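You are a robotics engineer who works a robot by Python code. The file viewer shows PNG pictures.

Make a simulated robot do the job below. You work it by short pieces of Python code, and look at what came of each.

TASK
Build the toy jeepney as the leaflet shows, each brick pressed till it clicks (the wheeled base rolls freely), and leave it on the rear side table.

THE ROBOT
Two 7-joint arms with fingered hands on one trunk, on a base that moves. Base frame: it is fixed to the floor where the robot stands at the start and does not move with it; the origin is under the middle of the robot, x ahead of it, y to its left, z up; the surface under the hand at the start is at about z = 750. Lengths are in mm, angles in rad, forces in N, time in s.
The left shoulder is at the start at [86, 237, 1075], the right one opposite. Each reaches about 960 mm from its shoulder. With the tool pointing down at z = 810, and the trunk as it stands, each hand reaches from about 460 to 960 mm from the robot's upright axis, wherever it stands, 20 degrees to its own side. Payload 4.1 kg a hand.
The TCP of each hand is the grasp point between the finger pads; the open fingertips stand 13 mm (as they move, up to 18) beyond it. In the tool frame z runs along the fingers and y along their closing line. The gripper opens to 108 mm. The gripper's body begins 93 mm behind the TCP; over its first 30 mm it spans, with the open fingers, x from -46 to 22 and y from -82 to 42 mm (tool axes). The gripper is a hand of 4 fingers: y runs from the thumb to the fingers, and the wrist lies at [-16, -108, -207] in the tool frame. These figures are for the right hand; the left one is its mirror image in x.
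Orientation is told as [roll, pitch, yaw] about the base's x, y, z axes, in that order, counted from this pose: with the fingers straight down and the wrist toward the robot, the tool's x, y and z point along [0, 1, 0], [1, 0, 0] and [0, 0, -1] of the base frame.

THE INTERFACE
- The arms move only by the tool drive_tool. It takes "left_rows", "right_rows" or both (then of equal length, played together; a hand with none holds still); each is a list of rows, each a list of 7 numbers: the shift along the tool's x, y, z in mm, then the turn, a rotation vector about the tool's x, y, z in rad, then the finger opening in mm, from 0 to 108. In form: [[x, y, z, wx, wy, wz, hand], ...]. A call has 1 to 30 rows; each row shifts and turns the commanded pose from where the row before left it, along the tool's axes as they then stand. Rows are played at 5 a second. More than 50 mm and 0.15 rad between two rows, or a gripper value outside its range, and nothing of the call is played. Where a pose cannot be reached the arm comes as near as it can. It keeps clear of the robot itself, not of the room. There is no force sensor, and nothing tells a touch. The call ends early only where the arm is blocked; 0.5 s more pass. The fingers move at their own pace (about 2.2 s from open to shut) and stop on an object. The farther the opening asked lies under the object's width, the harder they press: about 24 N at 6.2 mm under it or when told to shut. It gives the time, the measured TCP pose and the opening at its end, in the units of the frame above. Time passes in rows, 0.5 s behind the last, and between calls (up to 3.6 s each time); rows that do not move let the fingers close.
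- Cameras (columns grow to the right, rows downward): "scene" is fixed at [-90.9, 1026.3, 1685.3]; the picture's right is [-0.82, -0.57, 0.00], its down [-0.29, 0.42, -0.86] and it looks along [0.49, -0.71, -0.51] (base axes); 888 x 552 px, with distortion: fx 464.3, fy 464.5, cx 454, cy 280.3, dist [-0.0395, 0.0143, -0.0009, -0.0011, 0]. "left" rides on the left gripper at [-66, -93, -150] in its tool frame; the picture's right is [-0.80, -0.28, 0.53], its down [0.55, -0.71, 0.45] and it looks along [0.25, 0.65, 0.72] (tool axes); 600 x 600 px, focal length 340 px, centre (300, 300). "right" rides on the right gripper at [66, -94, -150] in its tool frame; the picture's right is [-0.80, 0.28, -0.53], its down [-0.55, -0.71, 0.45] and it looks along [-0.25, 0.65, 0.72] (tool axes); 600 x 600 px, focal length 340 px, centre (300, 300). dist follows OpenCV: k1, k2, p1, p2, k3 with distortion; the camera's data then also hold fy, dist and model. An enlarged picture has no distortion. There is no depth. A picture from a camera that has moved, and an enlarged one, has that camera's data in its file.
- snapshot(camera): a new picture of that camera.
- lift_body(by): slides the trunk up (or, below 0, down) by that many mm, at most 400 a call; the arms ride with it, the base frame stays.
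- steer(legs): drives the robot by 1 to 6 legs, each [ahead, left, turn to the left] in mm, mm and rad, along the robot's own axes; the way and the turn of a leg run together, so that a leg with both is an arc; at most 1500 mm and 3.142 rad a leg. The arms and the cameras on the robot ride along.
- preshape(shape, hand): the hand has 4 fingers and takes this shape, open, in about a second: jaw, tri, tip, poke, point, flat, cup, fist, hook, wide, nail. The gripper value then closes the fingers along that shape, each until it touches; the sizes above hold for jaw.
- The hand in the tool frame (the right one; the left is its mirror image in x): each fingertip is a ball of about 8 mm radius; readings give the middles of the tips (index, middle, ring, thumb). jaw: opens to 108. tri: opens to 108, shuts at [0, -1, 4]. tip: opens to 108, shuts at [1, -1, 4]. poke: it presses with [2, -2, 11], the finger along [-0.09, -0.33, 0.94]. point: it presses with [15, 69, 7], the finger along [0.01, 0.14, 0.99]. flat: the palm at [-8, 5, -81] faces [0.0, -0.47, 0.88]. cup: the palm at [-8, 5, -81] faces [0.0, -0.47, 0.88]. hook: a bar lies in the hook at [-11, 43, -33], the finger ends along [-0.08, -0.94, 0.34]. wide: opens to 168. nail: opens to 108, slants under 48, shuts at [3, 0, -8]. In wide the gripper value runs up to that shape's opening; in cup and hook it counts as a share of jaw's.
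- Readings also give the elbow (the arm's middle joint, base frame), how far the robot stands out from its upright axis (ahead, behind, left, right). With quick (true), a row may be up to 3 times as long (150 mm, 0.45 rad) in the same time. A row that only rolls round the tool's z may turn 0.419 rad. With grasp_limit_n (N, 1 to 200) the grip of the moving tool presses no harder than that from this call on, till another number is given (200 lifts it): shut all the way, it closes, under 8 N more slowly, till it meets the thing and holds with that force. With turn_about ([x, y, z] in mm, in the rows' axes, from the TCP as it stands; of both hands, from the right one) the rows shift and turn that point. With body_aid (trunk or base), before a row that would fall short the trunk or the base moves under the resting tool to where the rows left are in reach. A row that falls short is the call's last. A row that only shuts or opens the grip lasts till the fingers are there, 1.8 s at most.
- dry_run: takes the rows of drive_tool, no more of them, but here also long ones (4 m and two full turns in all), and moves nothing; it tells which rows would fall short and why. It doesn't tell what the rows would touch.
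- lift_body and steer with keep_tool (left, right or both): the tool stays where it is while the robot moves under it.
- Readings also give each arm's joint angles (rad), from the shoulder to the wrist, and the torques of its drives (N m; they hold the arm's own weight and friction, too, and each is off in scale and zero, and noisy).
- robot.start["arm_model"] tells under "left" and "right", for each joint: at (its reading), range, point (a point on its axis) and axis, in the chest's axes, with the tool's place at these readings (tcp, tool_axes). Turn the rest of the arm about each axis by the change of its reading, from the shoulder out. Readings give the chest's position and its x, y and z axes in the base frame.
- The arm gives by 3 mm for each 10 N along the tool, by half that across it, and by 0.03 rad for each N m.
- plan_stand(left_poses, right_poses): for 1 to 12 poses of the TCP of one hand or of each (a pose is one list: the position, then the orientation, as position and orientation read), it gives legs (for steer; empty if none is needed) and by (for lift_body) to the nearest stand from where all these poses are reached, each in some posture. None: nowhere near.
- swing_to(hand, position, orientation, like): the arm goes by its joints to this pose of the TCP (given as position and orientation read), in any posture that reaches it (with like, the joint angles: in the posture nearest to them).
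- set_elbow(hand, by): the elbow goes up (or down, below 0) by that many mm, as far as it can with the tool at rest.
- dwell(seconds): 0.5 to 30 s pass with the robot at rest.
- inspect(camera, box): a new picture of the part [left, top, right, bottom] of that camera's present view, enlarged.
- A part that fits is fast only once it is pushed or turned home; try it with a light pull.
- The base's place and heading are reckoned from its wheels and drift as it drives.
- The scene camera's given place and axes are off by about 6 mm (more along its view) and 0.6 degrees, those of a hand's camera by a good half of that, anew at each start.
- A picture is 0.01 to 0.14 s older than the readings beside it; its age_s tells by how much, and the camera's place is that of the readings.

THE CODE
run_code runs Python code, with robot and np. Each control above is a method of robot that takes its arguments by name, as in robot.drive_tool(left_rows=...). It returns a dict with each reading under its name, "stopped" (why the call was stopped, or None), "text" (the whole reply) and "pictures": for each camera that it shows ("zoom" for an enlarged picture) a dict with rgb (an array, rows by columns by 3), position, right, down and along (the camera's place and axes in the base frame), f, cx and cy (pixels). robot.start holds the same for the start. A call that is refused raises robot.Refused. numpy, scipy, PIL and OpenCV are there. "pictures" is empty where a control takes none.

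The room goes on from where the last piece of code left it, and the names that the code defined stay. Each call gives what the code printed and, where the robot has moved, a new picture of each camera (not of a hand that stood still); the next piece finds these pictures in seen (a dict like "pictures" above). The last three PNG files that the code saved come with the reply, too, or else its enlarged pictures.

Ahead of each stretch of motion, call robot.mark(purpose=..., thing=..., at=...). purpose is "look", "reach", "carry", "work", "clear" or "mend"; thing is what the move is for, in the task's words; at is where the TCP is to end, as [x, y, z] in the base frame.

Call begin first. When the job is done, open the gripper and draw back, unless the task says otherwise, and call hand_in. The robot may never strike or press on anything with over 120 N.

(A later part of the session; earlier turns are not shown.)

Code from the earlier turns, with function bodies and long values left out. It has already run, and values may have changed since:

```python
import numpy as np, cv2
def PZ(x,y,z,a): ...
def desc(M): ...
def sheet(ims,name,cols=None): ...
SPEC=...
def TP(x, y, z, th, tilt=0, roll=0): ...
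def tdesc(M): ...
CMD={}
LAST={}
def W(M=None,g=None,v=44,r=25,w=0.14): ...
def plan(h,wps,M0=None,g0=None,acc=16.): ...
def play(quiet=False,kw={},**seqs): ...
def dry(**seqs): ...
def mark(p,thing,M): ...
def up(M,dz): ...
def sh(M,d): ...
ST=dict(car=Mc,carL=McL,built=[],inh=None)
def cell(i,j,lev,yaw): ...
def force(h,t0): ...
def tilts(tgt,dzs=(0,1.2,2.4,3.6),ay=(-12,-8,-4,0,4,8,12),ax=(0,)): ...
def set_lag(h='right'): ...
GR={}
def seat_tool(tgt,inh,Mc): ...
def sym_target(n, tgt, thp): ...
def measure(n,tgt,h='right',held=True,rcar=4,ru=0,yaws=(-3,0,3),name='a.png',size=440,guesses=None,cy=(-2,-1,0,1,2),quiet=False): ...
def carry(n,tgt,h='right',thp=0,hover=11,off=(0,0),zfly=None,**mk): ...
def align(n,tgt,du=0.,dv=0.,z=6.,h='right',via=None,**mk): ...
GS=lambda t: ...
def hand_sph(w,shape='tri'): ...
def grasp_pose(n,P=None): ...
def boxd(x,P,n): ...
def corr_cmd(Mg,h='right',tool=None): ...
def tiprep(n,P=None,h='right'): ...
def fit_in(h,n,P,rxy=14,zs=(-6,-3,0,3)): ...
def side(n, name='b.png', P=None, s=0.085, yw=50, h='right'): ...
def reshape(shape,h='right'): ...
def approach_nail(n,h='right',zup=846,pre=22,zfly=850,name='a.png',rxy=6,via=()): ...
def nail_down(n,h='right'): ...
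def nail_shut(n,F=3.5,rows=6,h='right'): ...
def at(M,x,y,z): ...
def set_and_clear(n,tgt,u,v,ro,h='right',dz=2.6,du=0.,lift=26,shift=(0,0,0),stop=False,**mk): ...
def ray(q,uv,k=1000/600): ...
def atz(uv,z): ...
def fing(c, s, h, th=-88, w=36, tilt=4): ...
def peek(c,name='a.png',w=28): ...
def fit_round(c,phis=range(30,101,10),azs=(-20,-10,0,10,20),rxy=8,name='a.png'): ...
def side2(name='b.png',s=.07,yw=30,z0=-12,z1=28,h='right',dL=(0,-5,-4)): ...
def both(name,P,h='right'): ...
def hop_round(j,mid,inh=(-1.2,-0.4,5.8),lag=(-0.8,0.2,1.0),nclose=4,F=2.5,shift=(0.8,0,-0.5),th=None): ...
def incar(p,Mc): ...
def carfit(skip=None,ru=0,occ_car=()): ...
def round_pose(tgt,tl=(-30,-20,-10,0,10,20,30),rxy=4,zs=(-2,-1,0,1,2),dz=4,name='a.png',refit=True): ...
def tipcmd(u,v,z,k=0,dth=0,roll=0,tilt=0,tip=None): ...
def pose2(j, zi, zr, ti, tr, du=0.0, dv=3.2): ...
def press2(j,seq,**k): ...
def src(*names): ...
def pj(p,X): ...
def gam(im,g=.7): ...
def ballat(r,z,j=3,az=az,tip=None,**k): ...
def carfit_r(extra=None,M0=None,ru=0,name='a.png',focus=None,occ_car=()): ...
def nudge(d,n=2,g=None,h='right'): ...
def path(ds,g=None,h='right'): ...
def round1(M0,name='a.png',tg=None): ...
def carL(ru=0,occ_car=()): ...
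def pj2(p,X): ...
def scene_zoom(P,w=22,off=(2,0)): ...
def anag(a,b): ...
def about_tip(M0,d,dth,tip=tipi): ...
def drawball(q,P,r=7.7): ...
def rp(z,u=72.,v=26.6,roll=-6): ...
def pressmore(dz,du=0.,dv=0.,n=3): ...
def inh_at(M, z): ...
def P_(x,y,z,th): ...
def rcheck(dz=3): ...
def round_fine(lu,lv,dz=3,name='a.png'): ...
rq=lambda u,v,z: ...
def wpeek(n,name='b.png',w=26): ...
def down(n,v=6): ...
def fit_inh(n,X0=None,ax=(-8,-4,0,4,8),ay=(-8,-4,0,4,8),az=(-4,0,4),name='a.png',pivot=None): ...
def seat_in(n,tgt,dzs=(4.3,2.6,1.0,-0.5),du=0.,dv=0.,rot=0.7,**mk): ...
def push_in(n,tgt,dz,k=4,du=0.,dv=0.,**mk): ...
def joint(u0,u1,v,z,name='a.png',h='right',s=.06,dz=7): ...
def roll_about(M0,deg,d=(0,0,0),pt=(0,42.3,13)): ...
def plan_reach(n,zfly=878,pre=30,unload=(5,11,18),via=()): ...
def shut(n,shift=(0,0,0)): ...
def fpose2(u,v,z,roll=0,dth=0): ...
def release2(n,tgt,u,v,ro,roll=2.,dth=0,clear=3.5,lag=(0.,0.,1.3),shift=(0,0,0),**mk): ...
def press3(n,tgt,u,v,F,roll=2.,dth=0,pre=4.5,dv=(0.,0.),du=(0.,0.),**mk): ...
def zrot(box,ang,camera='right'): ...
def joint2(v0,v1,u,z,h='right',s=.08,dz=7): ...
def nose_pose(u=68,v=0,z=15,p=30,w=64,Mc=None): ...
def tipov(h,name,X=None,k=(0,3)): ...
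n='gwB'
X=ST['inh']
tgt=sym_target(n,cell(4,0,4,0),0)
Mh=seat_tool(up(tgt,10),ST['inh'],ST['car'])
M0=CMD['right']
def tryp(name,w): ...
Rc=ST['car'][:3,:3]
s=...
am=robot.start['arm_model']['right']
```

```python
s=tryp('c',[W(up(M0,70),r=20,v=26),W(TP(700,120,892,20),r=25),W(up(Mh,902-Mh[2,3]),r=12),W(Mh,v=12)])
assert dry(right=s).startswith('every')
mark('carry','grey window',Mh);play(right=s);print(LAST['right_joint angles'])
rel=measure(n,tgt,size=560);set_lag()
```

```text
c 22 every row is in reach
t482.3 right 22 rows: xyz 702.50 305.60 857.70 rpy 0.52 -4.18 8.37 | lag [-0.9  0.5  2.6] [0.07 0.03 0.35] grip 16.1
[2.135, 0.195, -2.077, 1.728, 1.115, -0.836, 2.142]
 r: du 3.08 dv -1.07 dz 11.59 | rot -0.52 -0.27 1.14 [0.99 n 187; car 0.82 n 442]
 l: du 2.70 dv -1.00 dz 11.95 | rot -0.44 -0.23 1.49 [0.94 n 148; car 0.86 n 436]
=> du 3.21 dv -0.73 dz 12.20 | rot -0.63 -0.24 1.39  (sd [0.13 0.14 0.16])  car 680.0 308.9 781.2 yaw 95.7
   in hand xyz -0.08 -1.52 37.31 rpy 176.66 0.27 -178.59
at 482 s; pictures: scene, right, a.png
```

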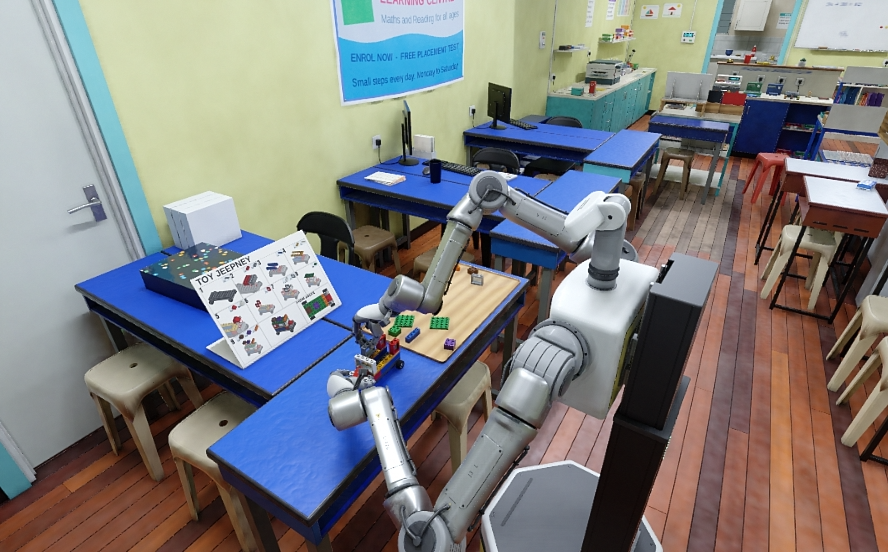

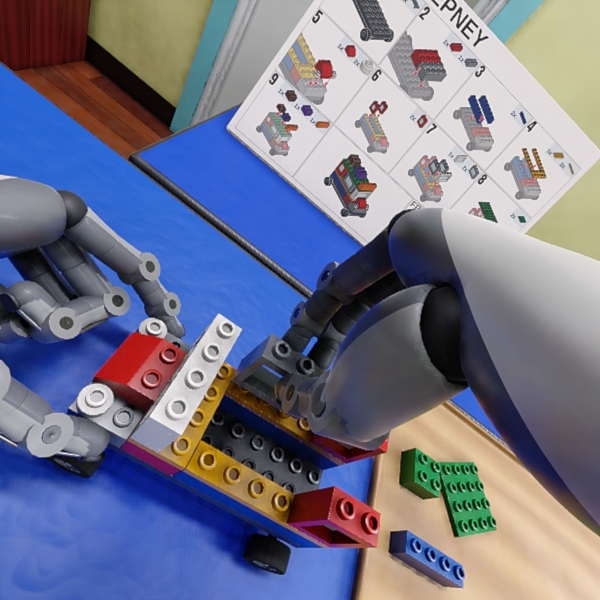

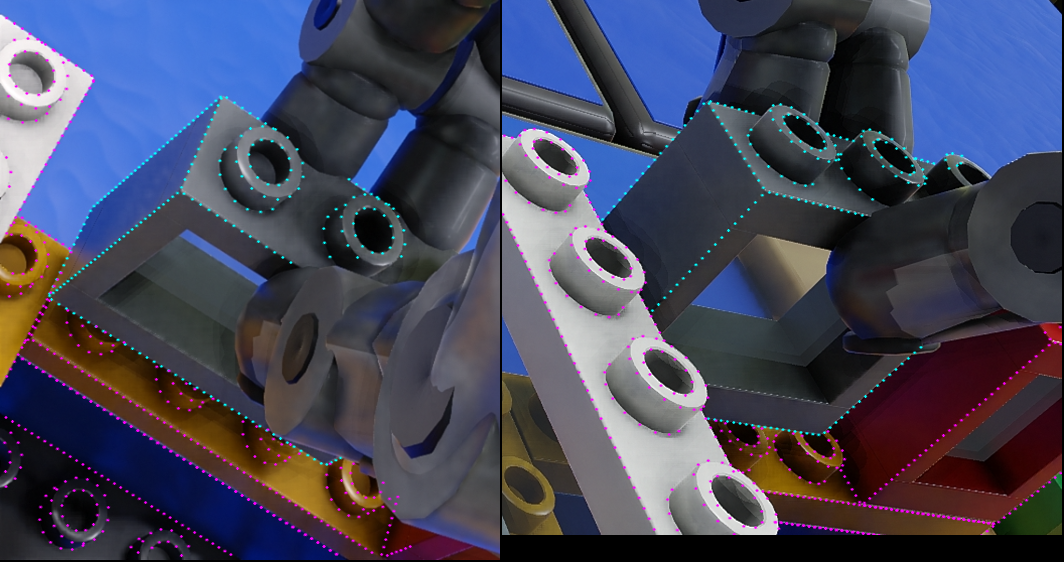

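```python
ok=align(n,tgt,du=0.3,dv=-0.1,z=5.6,size=560);print(ok)
```

```text
t483.2 right 2 rows: xyz 701.50 302.30 849.50 rpy 0.29 -3.61 7.22 | lag [-1.9 -0.   1. ] [ 0.07 -0.05  0.57] grip 16.1
 r: du -0.33 dv 0.20 dz 4.85 | rot -0.23 0.15 -0.24 [0.97 n 187; car 0.83 n 413]
 l: du -0.49 dv 0.42 dz 5.32 | rot -0.13 0.15 0.11 [0.94 n 135; car 0.85 n 431]
=> du -0.16 dv 0.54 dz 5.50 | rot -0.36 0.16 -0.05  (sd [0.13 0.14 0.16])  car 680.3 306.9 781.5 yaw 95.9
   in hand xyz -0.08 -1.47 37.47 rpy 176.61 0.21 -178.58
True
at 483 s; pictures: scene, right, a.png
```

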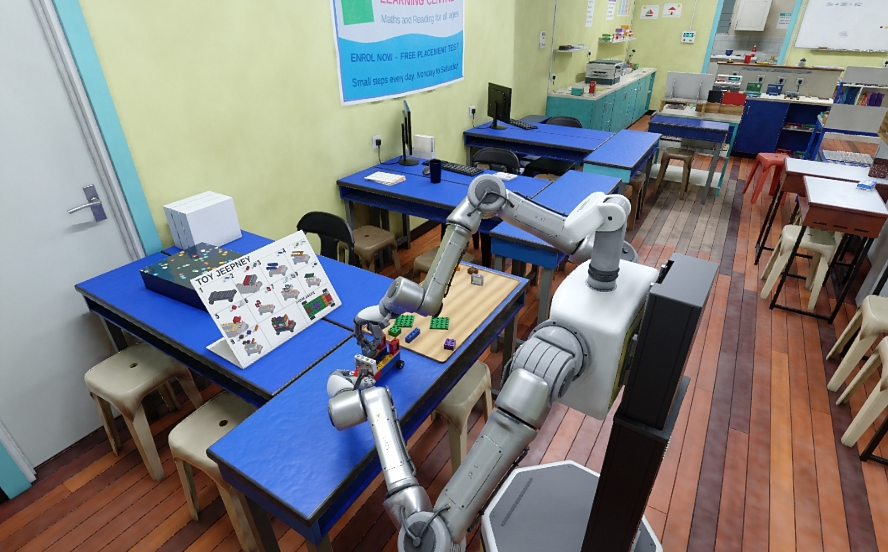

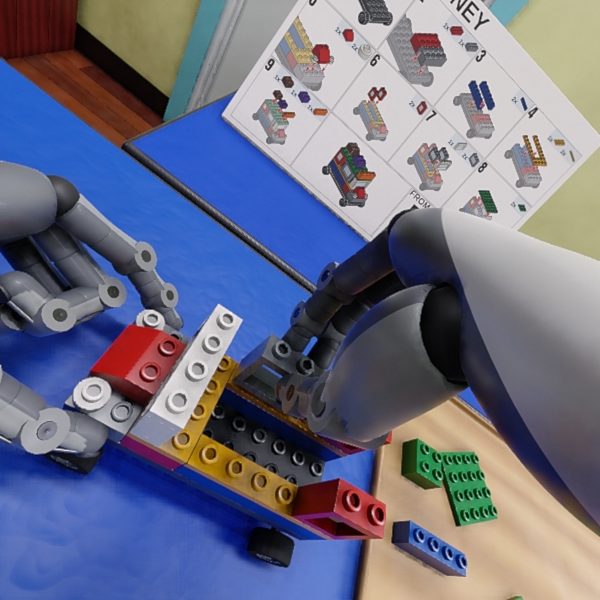

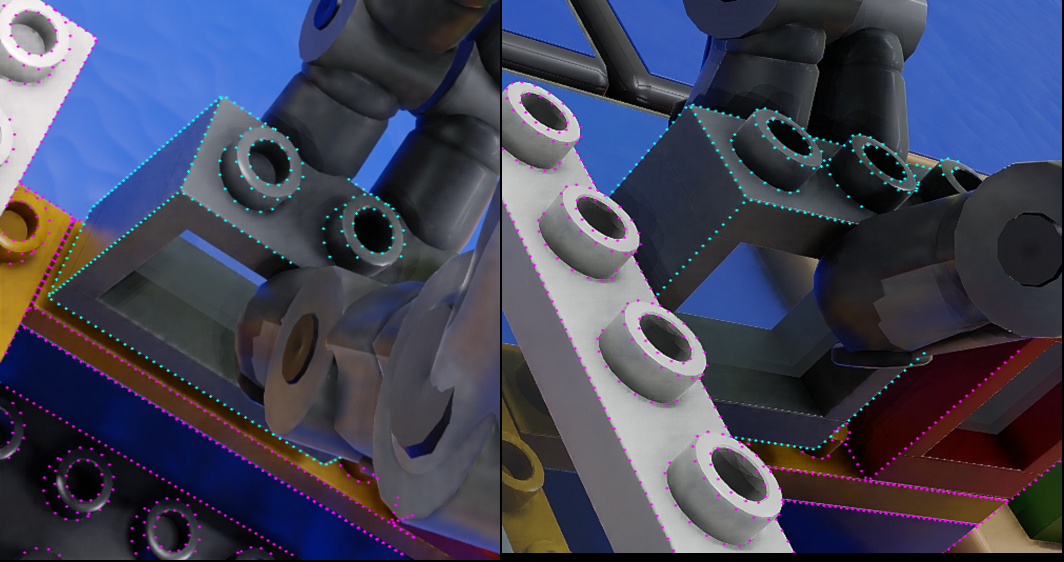

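```python
print(GR['gwB']);print(GR['rwB'],GR['rwA'],GR['white'])
print(SPEC.get('gwB'),SPEC.get('rwA'),SPEC.get('gA'),SPEC.get('brown'),SPEC.get('purple'),SPEC.get('orange'))
print(n,desc(tgt))
rel=measure(n,tgt,size=560)
```

```text
{'name': 'grey window', 'th': 102, 'z': 38.4, 'w': 15.6, 'open': 27, 'sq': 6, 'shape': 'tri', 'off': (0.5, 0.3)}
{'name': 'red window', 'th': -24, 'z': 37.8, 'w': 15.6, 'open': 27, 'sq': 6, 'shape': 'tri', 'off': (0.0, 0.3)} {'name': 'red window', 'th': 20, 'z': 39.4, 'w': 15.6, 'open': 27, 'sq': 6, 'shape': 'tri', 'off': (0.5, 0.3)} {'name': 'white window', 'th': -3, 'z': 38.8, 'w': 15.6, 'open': 27, 'sq': 6, 'shape': 'tri', 'off': (0.5, 0.3)}
(3, 1, 6, 'b', 822, -9, 11) (2, 1, 6, 'b', 582, -149, 110) (4, 4, 1, 'b', 679, -5, -61) (2, 2, 3, 'b', 777, -372, 78) (2, 2, 3, 'b', 587, 75, 25) (4, 1, 3, 'b', 861, -353, 16)
gwB xyz -8.00 -24.00 25.60 rpy 0.00 0.00 180.00
 r: du -0.35 dv 0.13 dz 4.71 | rot -0.19 0.15 -0.27 [0.96 n 187; car 0.84 n 415]
 l: du -0.40 dv 0.48 dz 5.36 | rot -0.14 0.14 0.15 [0.95 n 136; car 0.85 n 432]
=> du -0.16 dv 0.55 dz 5.50 | rot -0.36 0.17 -0.07  (sd [0.13 0.14 0.16])  car 680.3 306.9 781.5 yaw 95.9
   in hand xyz -0.08 -1.48 37.47 rpy 176.61 0.23 -178.57
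at 483 s; pictures: a.png
```

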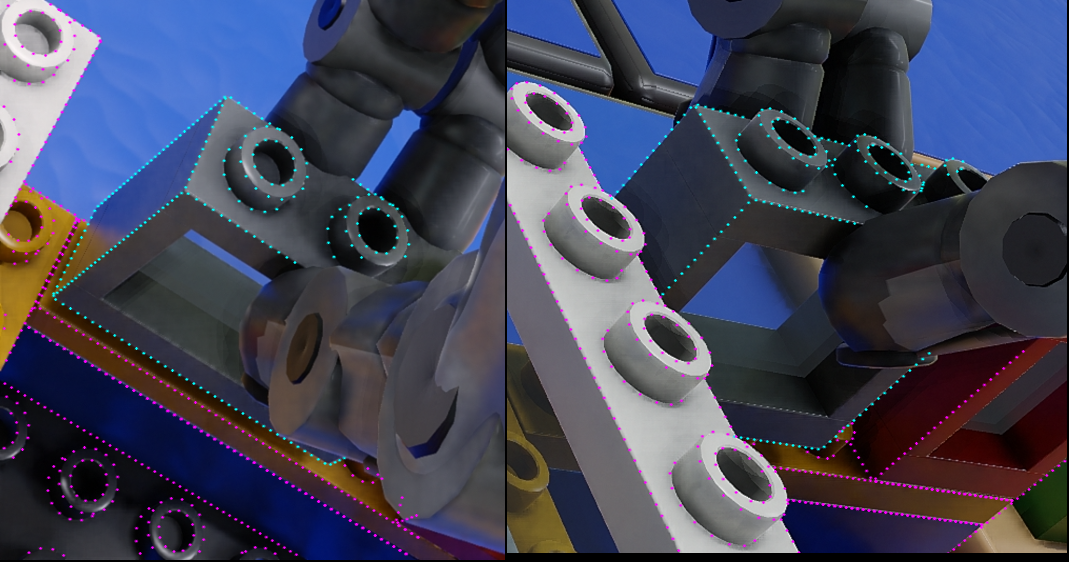

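```python
rel=seat_in(n,tgt,dzs=(4.3,3.4,2.4,1.0,0),rot=0.5)
```

```text
t484.8 right 5 rows: xyz 703.60 301.80 847.60 rpy 0.17 -3.78 7.22 | lag [-0.5 -0.7  4.6] [-0.1  -0.42  0.53] grip 15.8
   force [1.1 1.8 3.4]
 r: du -0.29 dv -0.76 dz 2.13 | rot -0.89 -0.37 -0.16 [0.96 n 187; car 0.83 n 423]
 l: du -0.15 dv -0.14 dz 3.11 | rot -0.82 -0.32 0.26 [0.91 n 131; car 0.85 n 429]
=> du -0.06 dv -0.20 dz 3.17 | rot -1.11 -0.30 -0.01  (sd [0.13 0.14 0.17])  car 680.5 308.2 781.7 yaw 95.7
   in hand xyz 0.04 -1.14 37.04 rpy 177.15 0.09 -178.46
at 485 s; pictures: scene, right, a.png
```

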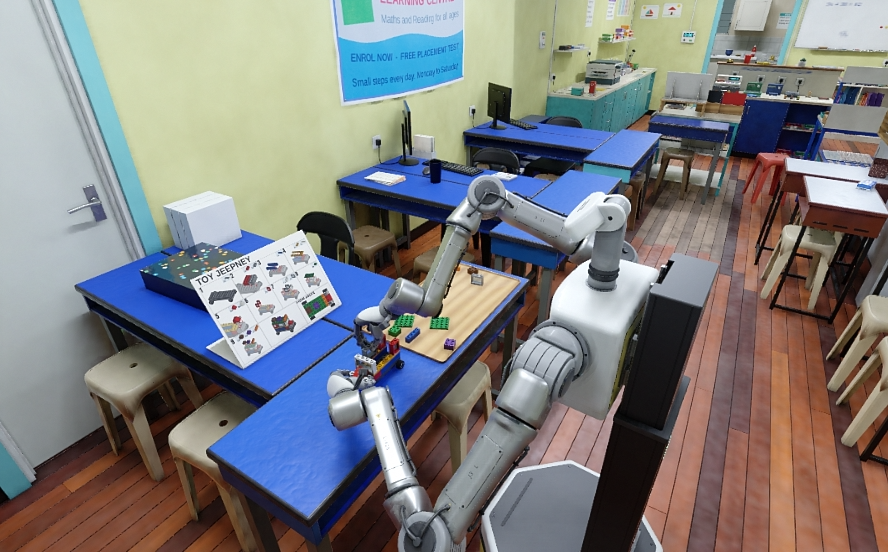

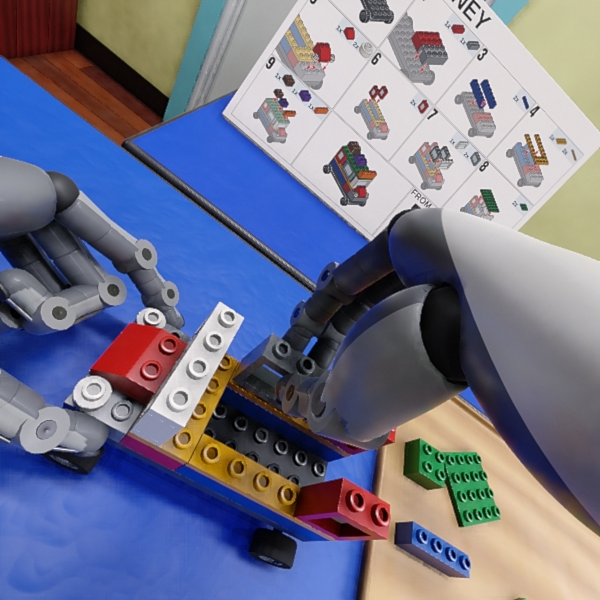

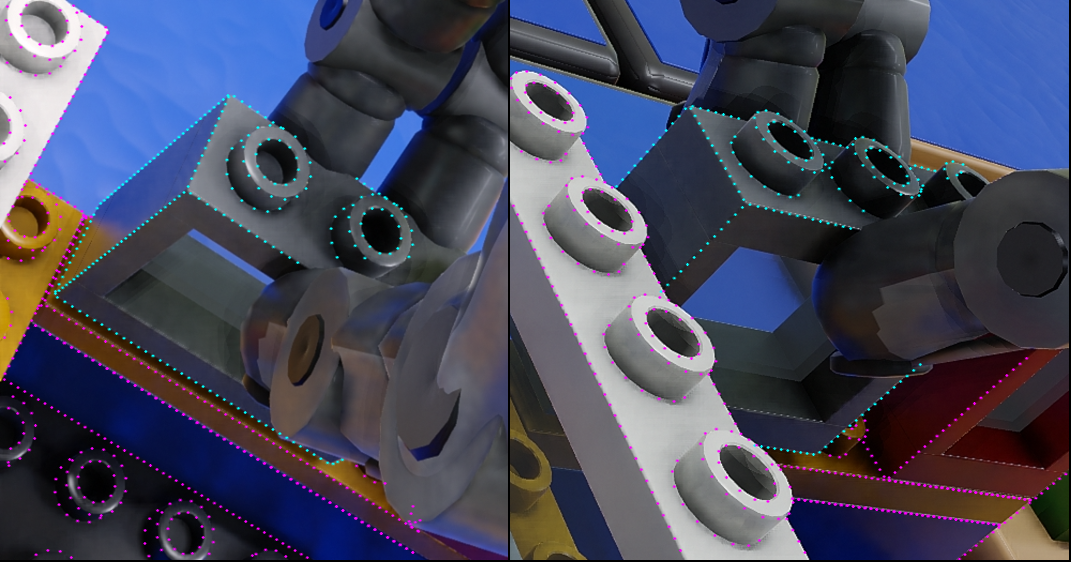

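```python
rel=release2(n,tgt,-8,-21.1,27)
tipov() if False else None
```

```text
t487.3 right 10 rows: xyz 658.80 297.90 871.30 rpy 1.72 0.00 5.96 | lag [-1.4 -0.1  2.4] [-0.28 -0.03  0.28] grip 63.7
 r: du -0.21 dv -1.02 dz 1.92 | rot 0.38 -0.53 -0.07 [0.98 n 236; car 0.85 n 447]
 l: du -0.86 dv -0.74 dz 2.72 | rot 0.26 -0.37 -0.06 [0.93 n 177; car 0.86 n 443]
=> du 0.04 dv -0.28 dz 3.12 | rot 0.14 -0.49 0.13  (sd [0.12 0.13 0.14])  car 679.0 308.7 782.6 yaw 95.7
   tips [[1.5, -19.0, 84.4], [-17.2, -19.2, 84.3], [-12.4, 61.1, 86.4]]
at 487 s; pictures: scene, right, a.png
```

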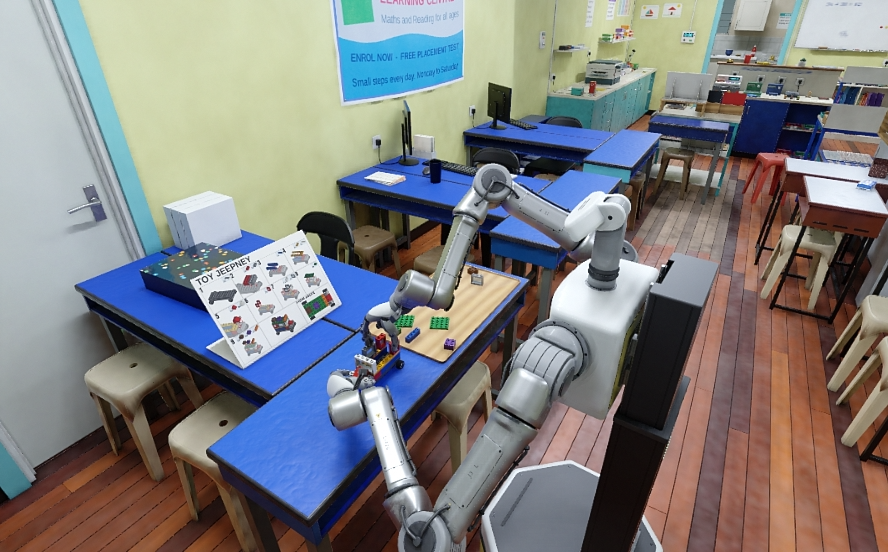

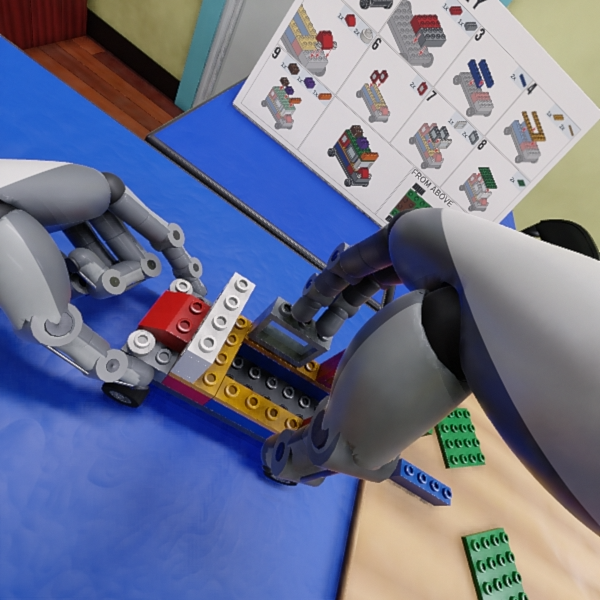

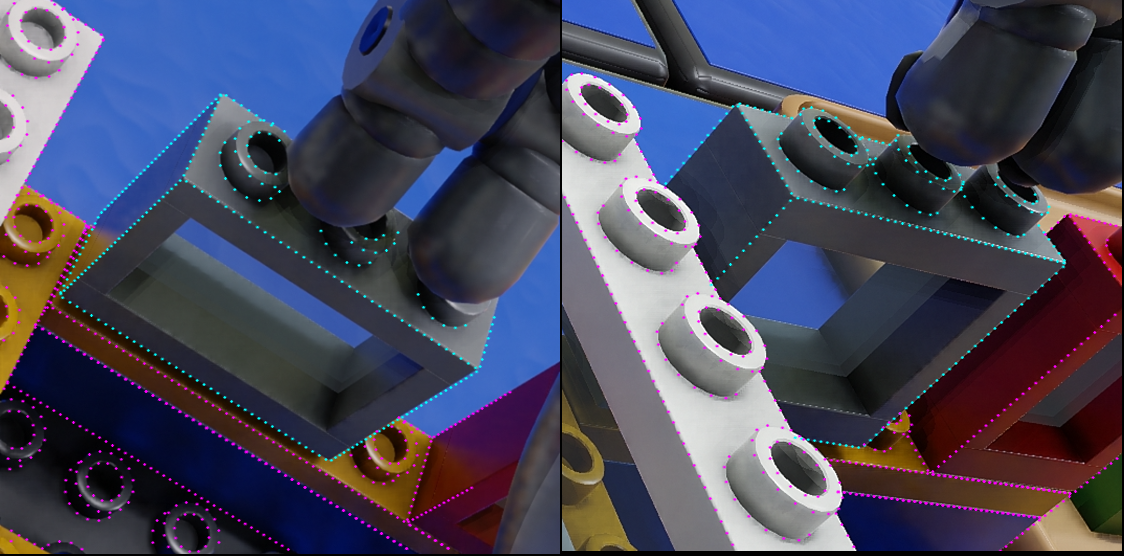

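```python
from PIL import Image
p=robot.snapshot(camera='left')['pictures']['left'];Image.fromarray(p['rgb']).save('a.png')
z=robot.inspect(camera='right',box=[320,100,520,240])['pictures']['zoom'];Image.fromarray(z['rgb']).save('b.png')
```

```text
at 487 s; pictures: a.png, b.png
```

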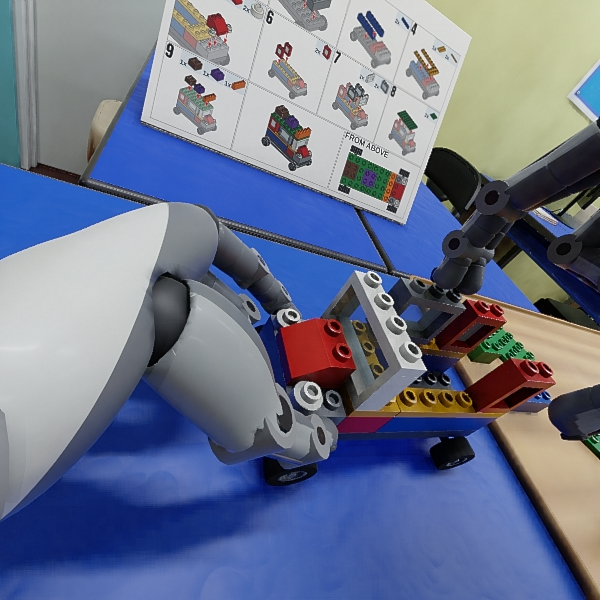

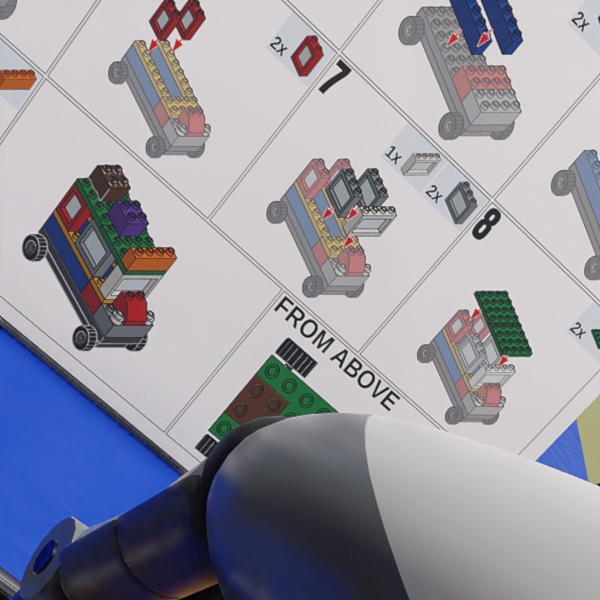

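```python
z=robot.inspect(camera='right',box=[320,145,400,225])['pictures']['zoom'];Image.fromarray(z['rgb']).save('a.png')
z=robot.inspect(camera='left',box=[245,95,325,175])['pictures']['zoom'];Image.fromarray(z['rgb']).save('b.png')
z=robot.inspect(camera='left',box=[325,125,420,220])['pictures']['zoom'];Image.fromarray(z['rgb']).save('c.png')
```

```text
at 487 s; pictures: a.png, b.png, c.png
```

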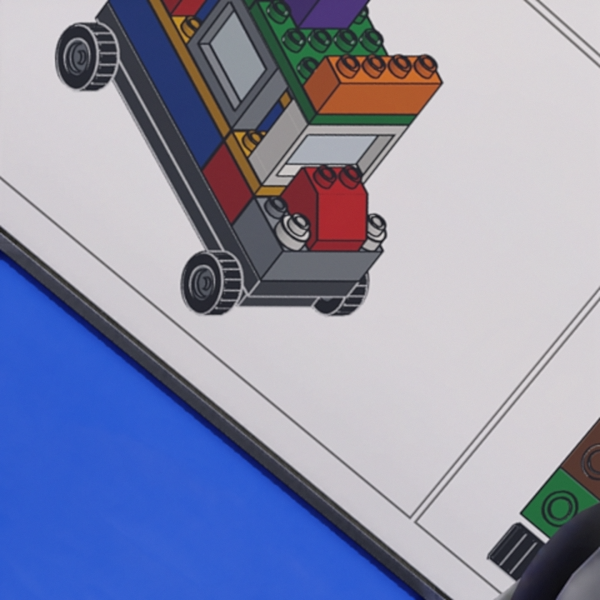

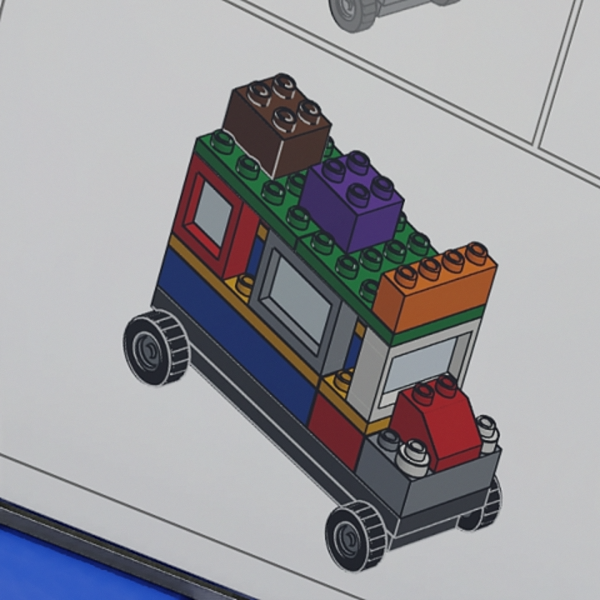

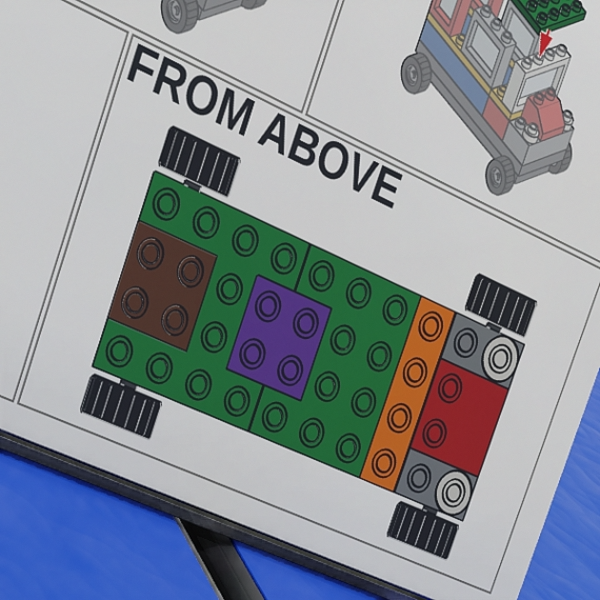

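```python
rel=press3(n,tgt,-8,-21.1,22,roll=2)
```

```text
t489.1 right 6 rows: xyz 659.10 298.00 862.40 rpy 2.06 -1.43 5.96 | lag [-0.5 -0.6 11.2] [ 0.21 -1.42  0.3 ] grip 70.8
   force [-0.9  4.  15.7]
 r: du -0.24 dv -0.96 dz -0.19 | rot 3.05 1.48 0.67 [0.99 n 216; car 0.85 n 420]
 l: du -0.79 dv -0.58 dz 0.47 | rot 2.93 1.55 0.78 [0.90 n 145; car 0.86 n 437]
=> du 0.02 dv -0.22 dz 0.85 | rot 2.77 1.46 0.91  (sd [0.13 0.16 0.15])  car 679.1 307.3 781.5 yaw 95.7
   tips [[3.2, -22.7, 77.1], [-16.2, -20.2, 76.2], [-13.2, 64.4, 74.9]]
at 489 s; pictures: scene, right, a.png
```

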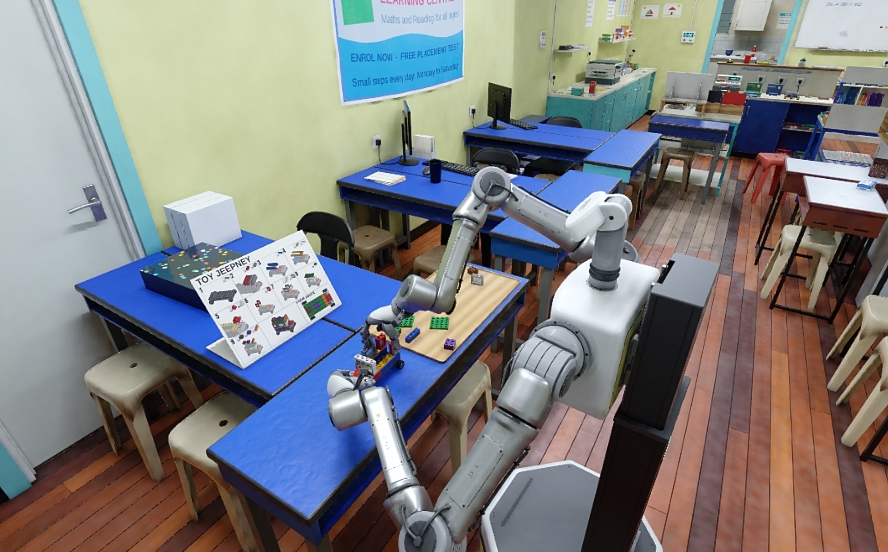

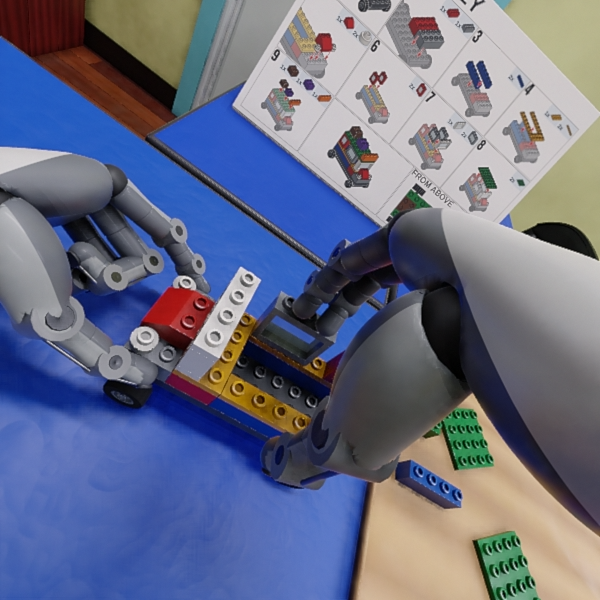

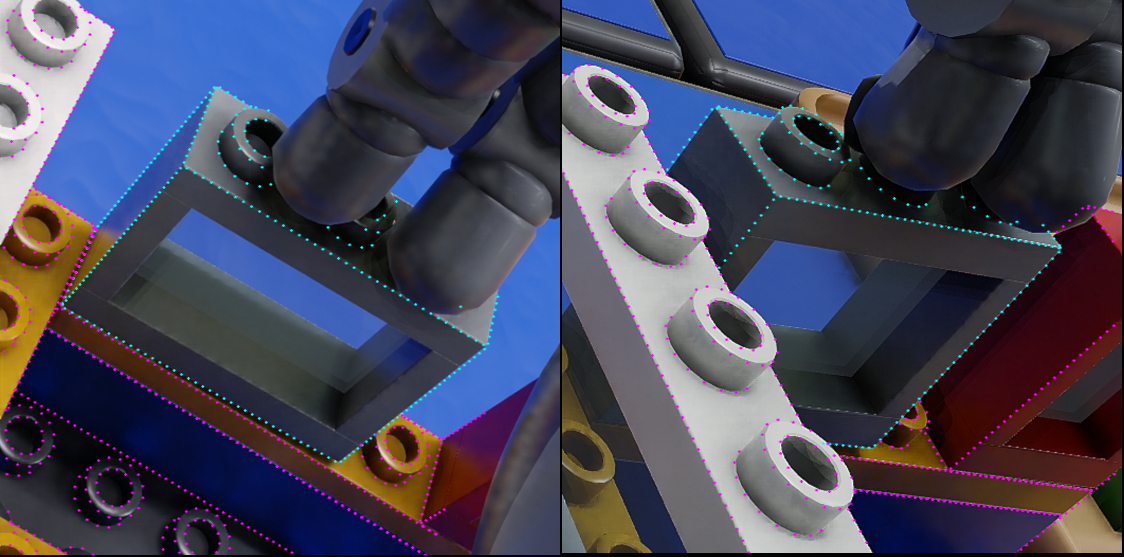

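```python
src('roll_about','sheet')
a,b=joint(-40,24,-16,25.6);a2,b2=joint(-40,24,-16,25.6,h='left')
sheet([a,a2],'a.png',cols=1) if 'cols' in sheet.__code__.co_varnames else None
```

```text
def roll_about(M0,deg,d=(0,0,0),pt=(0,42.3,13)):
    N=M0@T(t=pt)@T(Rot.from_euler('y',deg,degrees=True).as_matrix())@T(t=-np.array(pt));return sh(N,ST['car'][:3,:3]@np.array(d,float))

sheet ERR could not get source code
at 489 s; pictures: a.png
```

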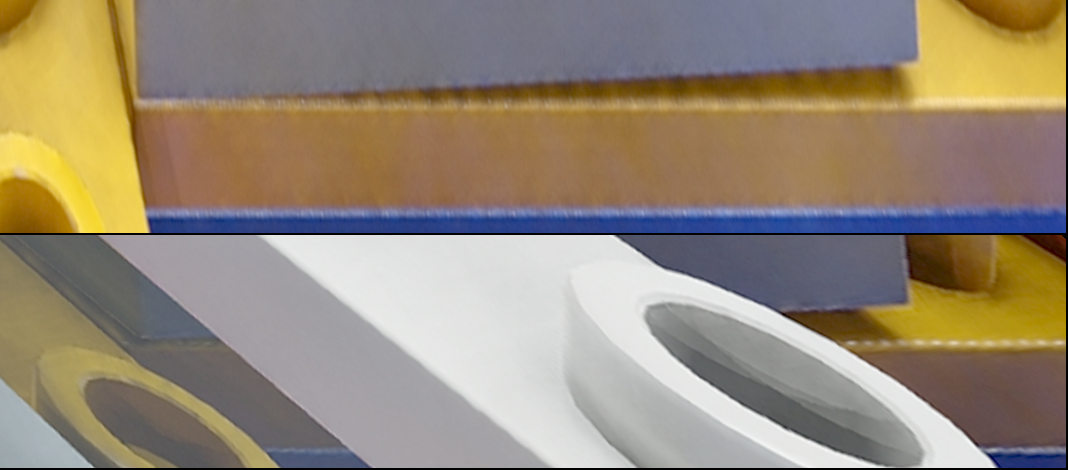

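```python
M0=CMD['right'];mark('work','grey window',M0)
S=[(roll_about(M0,1.0,(-0.6,1.2,0)),70),(roll_about(M0,2.0,(-1.2,2.2,-1.0)),70),(roll_about(M0,2.5,(-1.2,2.4,-2.8)),70)]
play(right=S);print(force('right',ST['t0']))
rel=measure(n,tgt,held=False,guesses=[tgt]+tilts(tgt,(0,.7,1.4),(-3,-1.5,0,1.5,3),np.arange(-6,7,3)),size=560)
a,b=joint(-40,24,-16,25.6);sheet([a],'b.png')
```

```text
t490.2 right 3 rows: xyz 657.20 297.60 859.50 rpy 4.64 -1.95 5.96 | lag [-0.2  1.  11.1] [ 0.34 -1.92  0.3 ] grip 71.0
[-1.9  7.1 18.3]
 r: du -0.21 dv -1.23 dz -1.11 | rot -0.30 0.12 0.98 [0.95 n 175; car 0.91 n 398]
 l: du -1.45 dv -1.20 dz -0.76 | rot -0.23 0.34 0.73 [0.90 n 134; car 0.85 n 445]
=> du 0.08 dv -0.22 dz -0.13 | rot -0.07 0.00 1.21  (sd [0.16 0.28 0.18])  car 679.8 307.9 782.9 yaw 95.8
   tips [[0.5, -19.5, 76.2], [-16.7, -18.5, 74.8], [-13.6, 66.1, 73.0]]
at 490 s; pictures: scene, a.png, b.png
```

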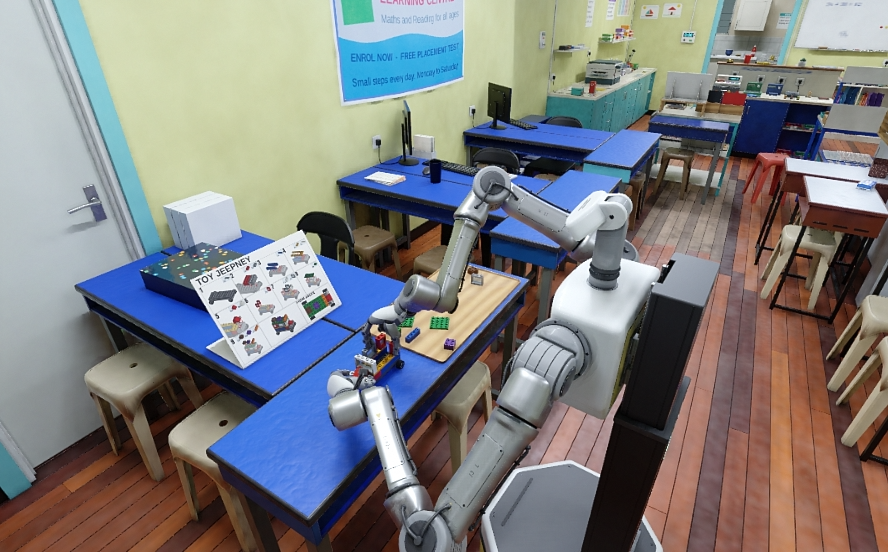

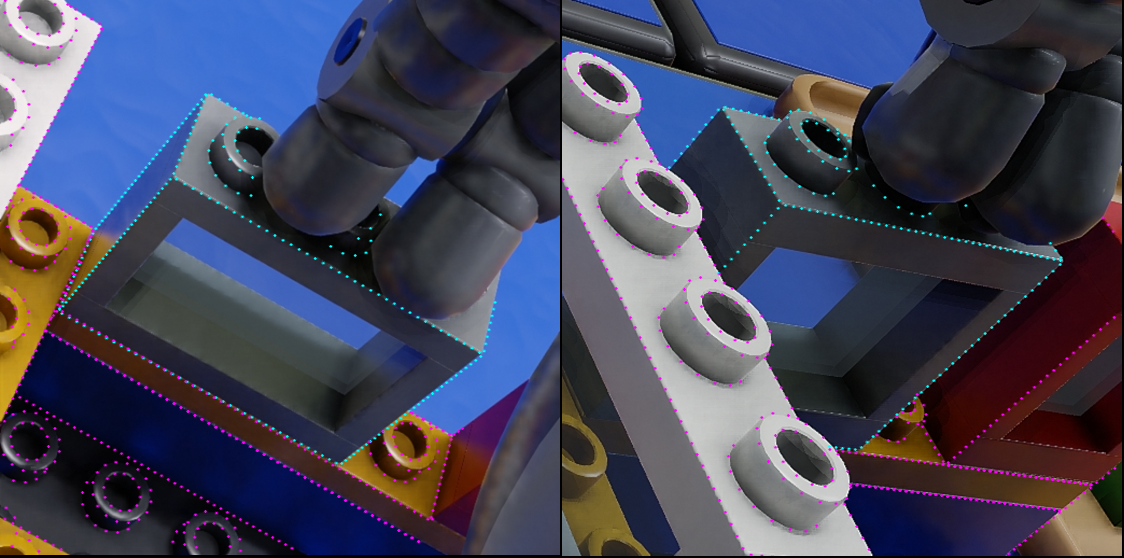

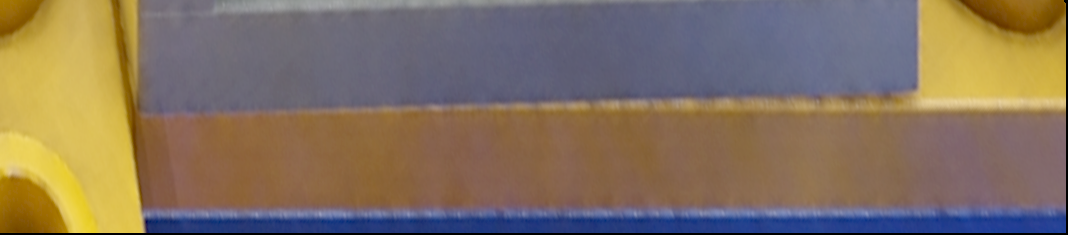

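```python
path([(0,-0.3,-1.5),(0,-0.3,-1.5)]);print(force('right',ST['t0']))
rel=measure(n,tgt,held=False,guesses=[tgt]+tilts(tgt,(0,.7,1.4),(-3,-1.5,0,1.5,3),np.arange(-6,7,3)),size=560)
a,b=joint(-40,24,-16,25.6);sheet([a],'b.png')
```

```text
t491.1 right 2 rows: xyz 657.10 296.50 860.00 rpy 4.76 -2.29 5.79 | lag [-0.8 -0.1 14.6] [ 0.48 -2.25  0.13] grip 70.4
[-4.6  4.3 26. ]
 r: du -0.20 dv -1.22 dz -1.11 | rot -0.26 0.15 0.97 [0.96 n 176; car 0.91 n 388]
 l: du -1.41 dv -1.19 dz -0.75 | rot -0.21 0.36 0.73 [0.91 n 133; car 0.86 n 445]
=> du 0.07 dv -0.24 dz -0.13 | rot -0.07 0.04 1.18  (sd [0.16 0.28 0.17])  car 680.9 307.2 781.7 yaw 95.8
   tips [[0.2, -20.1, 76.0], [-18.1, -18.4, 74.4], [-13.8, 65.5, 72.2]]
at 491 s; pictures: scene, a.png, b.png
```

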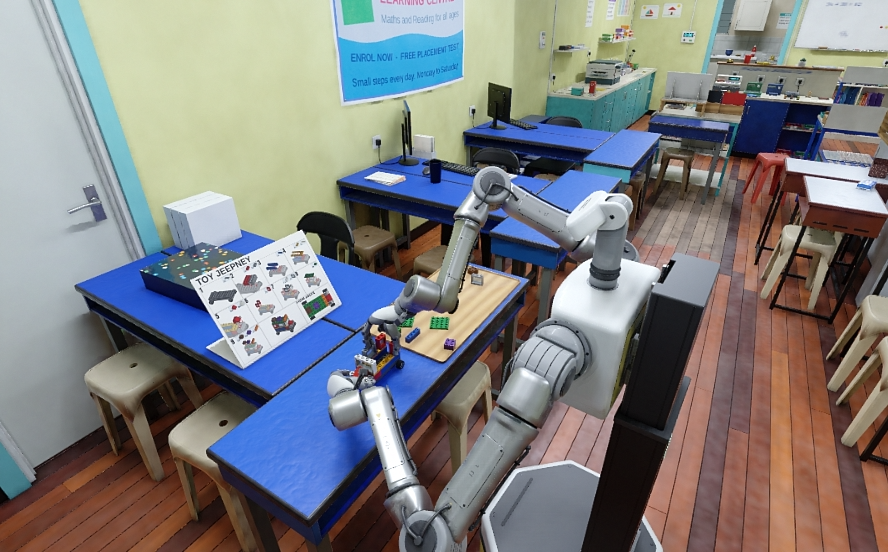

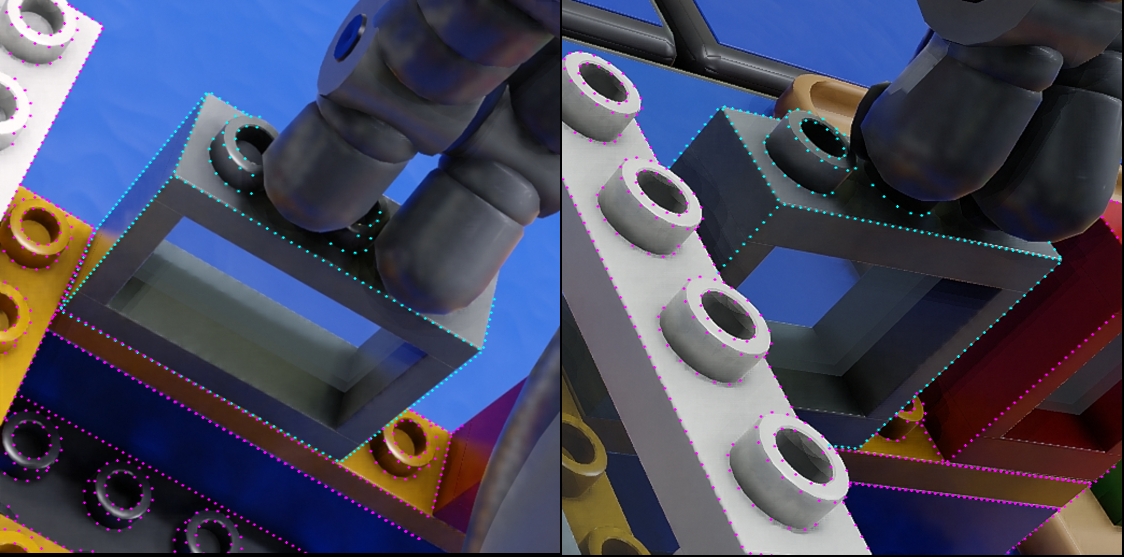

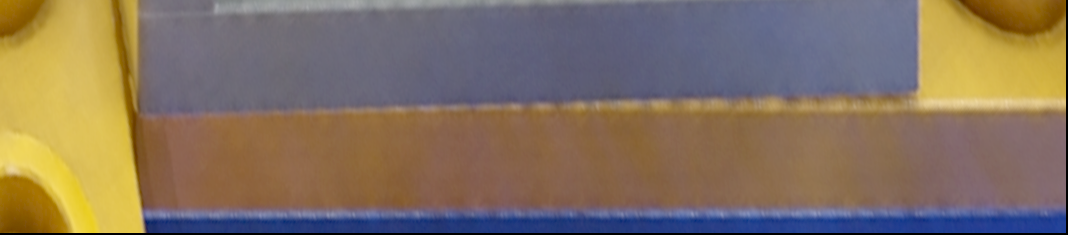

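```python
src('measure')
print([(k,desc(M)) for k,M in ST['built']])
```

```text
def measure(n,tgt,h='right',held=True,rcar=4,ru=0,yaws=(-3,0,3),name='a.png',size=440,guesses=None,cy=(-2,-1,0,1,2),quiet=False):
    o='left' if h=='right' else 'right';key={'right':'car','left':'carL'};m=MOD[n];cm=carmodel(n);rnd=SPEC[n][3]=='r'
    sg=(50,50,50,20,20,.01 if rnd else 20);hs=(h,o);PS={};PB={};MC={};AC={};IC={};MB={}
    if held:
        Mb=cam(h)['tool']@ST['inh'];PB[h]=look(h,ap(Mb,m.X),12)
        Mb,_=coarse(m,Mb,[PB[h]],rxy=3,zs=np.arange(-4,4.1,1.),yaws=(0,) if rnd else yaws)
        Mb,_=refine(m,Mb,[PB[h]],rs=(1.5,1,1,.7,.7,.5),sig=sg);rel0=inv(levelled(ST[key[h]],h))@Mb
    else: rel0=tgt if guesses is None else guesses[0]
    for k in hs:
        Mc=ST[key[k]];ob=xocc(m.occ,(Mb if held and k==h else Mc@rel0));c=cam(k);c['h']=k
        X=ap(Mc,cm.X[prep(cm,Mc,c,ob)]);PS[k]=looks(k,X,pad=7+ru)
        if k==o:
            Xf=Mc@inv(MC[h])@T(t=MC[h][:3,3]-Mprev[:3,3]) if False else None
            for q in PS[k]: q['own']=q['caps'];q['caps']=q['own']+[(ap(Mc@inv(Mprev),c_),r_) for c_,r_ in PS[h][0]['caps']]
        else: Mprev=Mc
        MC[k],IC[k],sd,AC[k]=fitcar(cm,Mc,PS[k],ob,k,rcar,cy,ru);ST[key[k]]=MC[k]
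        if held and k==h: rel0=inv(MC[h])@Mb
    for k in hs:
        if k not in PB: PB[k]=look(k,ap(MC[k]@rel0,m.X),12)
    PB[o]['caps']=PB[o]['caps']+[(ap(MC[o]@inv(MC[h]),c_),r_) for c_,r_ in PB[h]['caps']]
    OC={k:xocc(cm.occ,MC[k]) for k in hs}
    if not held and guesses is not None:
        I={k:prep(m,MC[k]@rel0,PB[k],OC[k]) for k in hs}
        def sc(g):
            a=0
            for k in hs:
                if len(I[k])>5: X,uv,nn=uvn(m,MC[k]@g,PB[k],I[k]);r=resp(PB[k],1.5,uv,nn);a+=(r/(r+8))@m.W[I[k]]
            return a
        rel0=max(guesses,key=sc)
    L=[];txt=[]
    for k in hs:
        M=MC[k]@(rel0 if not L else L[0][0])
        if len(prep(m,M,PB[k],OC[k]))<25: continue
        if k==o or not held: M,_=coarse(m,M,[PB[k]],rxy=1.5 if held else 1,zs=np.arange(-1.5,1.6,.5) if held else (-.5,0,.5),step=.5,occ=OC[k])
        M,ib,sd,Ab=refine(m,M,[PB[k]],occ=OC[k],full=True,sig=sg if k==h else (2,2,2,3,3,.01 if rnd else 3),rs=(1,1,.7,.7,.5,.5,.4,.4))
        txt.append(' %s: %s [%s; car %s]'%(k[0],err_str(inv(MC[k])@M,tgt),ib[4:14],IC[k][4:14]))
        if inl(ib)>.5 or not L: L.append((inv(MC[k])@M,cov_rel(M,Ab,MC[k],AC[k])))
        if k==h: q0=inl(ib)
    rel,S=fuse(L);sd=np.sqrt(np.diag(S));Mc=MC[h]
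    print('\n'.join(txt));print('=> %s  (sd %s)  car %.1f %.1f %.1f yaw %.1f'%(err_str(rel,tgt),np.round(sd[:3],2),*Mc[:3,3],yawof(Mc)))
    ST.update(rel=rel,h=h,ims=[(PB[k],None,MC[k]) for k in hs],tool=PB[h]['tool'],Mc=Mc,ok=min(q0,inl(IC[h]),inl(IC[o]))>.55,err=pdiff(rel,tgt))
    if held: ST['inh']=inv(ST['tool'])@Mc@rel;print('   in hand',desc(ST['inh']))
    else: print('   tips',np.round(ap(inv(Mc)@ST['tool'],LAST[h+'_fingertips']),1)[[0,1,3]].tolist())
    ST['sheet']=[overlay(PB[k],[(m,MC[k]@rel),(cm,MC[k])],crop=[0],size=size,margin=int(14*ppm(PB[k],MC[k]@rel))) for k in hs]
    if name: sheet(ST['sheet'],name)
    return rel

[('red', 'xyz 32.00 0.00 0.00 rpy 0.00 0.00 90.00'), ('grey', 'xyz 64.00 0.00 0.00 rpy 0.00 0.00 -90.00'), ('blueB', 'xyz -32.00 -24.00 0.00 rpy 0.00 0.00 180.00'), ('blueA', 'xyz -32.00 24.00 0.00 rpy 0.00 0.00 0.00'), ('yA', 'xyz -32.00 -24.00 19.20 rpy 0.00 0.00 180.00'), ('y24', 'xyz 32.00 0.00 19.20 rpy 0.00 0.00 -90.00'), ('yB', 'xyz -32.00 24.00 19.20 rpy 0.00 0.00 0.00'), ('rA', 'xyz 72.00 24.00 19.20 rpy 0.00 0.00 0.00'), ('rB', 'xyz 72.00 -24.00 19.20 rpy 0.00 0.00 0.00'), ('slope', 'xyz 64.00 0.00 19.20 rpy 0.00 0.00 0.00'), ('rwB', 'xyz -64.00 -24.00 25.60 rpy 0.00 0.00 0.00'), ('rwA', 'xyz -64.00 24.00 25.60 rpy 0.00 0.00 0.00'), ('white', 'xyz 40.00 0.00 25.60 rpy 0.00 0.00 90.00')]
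at 491 s; pictures: none, as the robot has not moved
```

```python
B=dict(ST['built']);ST['built'].append(('gwB',tgt.copy()))
for k in ('white','rwA','rwB'):
    print(k)
    try: measure(k,B[k],held=False,name=None)
    except Exception as e: print('err',e)
ST['built'].pop()
a,b=joint(-84,-44,-16,25.6);a2,b2=joint(-84,-44,32,25.6);a3,b3=joint(-84,-44,32,25.6,h='left');a4,b4=joint(-60,50,32,19.2,h='left',s=.1,dz=12)
sheet([a,a2,a3,a4],'b.png',cols=1)
```

```text
white
 r: du 0.02 dv 0.17 dz 0.34 | rot 0.10 -0.11 0.07 [0.97 n 280; car 0.86 n 332]
 l: du -0.19 dv -0.20 dz -0.18 | rot 0.18 0.22 0.04 [0.96 n 291; car 0.82 n 420]
=> du -0.06 dv -0.13 dz -0.13 | rot 0.15 0.05 0.03  (sd [0.11 0.12 0.12])  car 681.0 307.1 781.6 yaw 95.8
   tips [[0.1, -20.1, 76.1], [-18.2, -18.4, 74.4], [-13.9, 65.5, 72.3]]
rwA
 l: du -1.69 dv -0.35 dz -0.59 | rot -0.24 0.00 -0.01 [0.96 n 196; car 0.85 n 393]
=> du -1.69 dv -0.35 dz -0.59 | rot -0.24 0.00 -0.01  (sd [1.3  0.44 0.48])  car 680.9 307.2 781.7 yaw 95.8
err cannot access local variable 'q0' where it is not associated with a value
rwB
 l: du -1.06 dv -0.62 dz -0.27 | rot 0.14 0.49 0.35 [0.97 n 148; car 0.83 n 429]
=> du -1.06 dv -0.62 dz -0.27 | rot 0.14 0.49 0.35  (sd [3.24 1.67 1.16])  car 680.9 307.2 781.7 yaw 95.8
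err cannot access local variable 'q0' where it is not associated with a value
at 491 s; pictures: b.png
```

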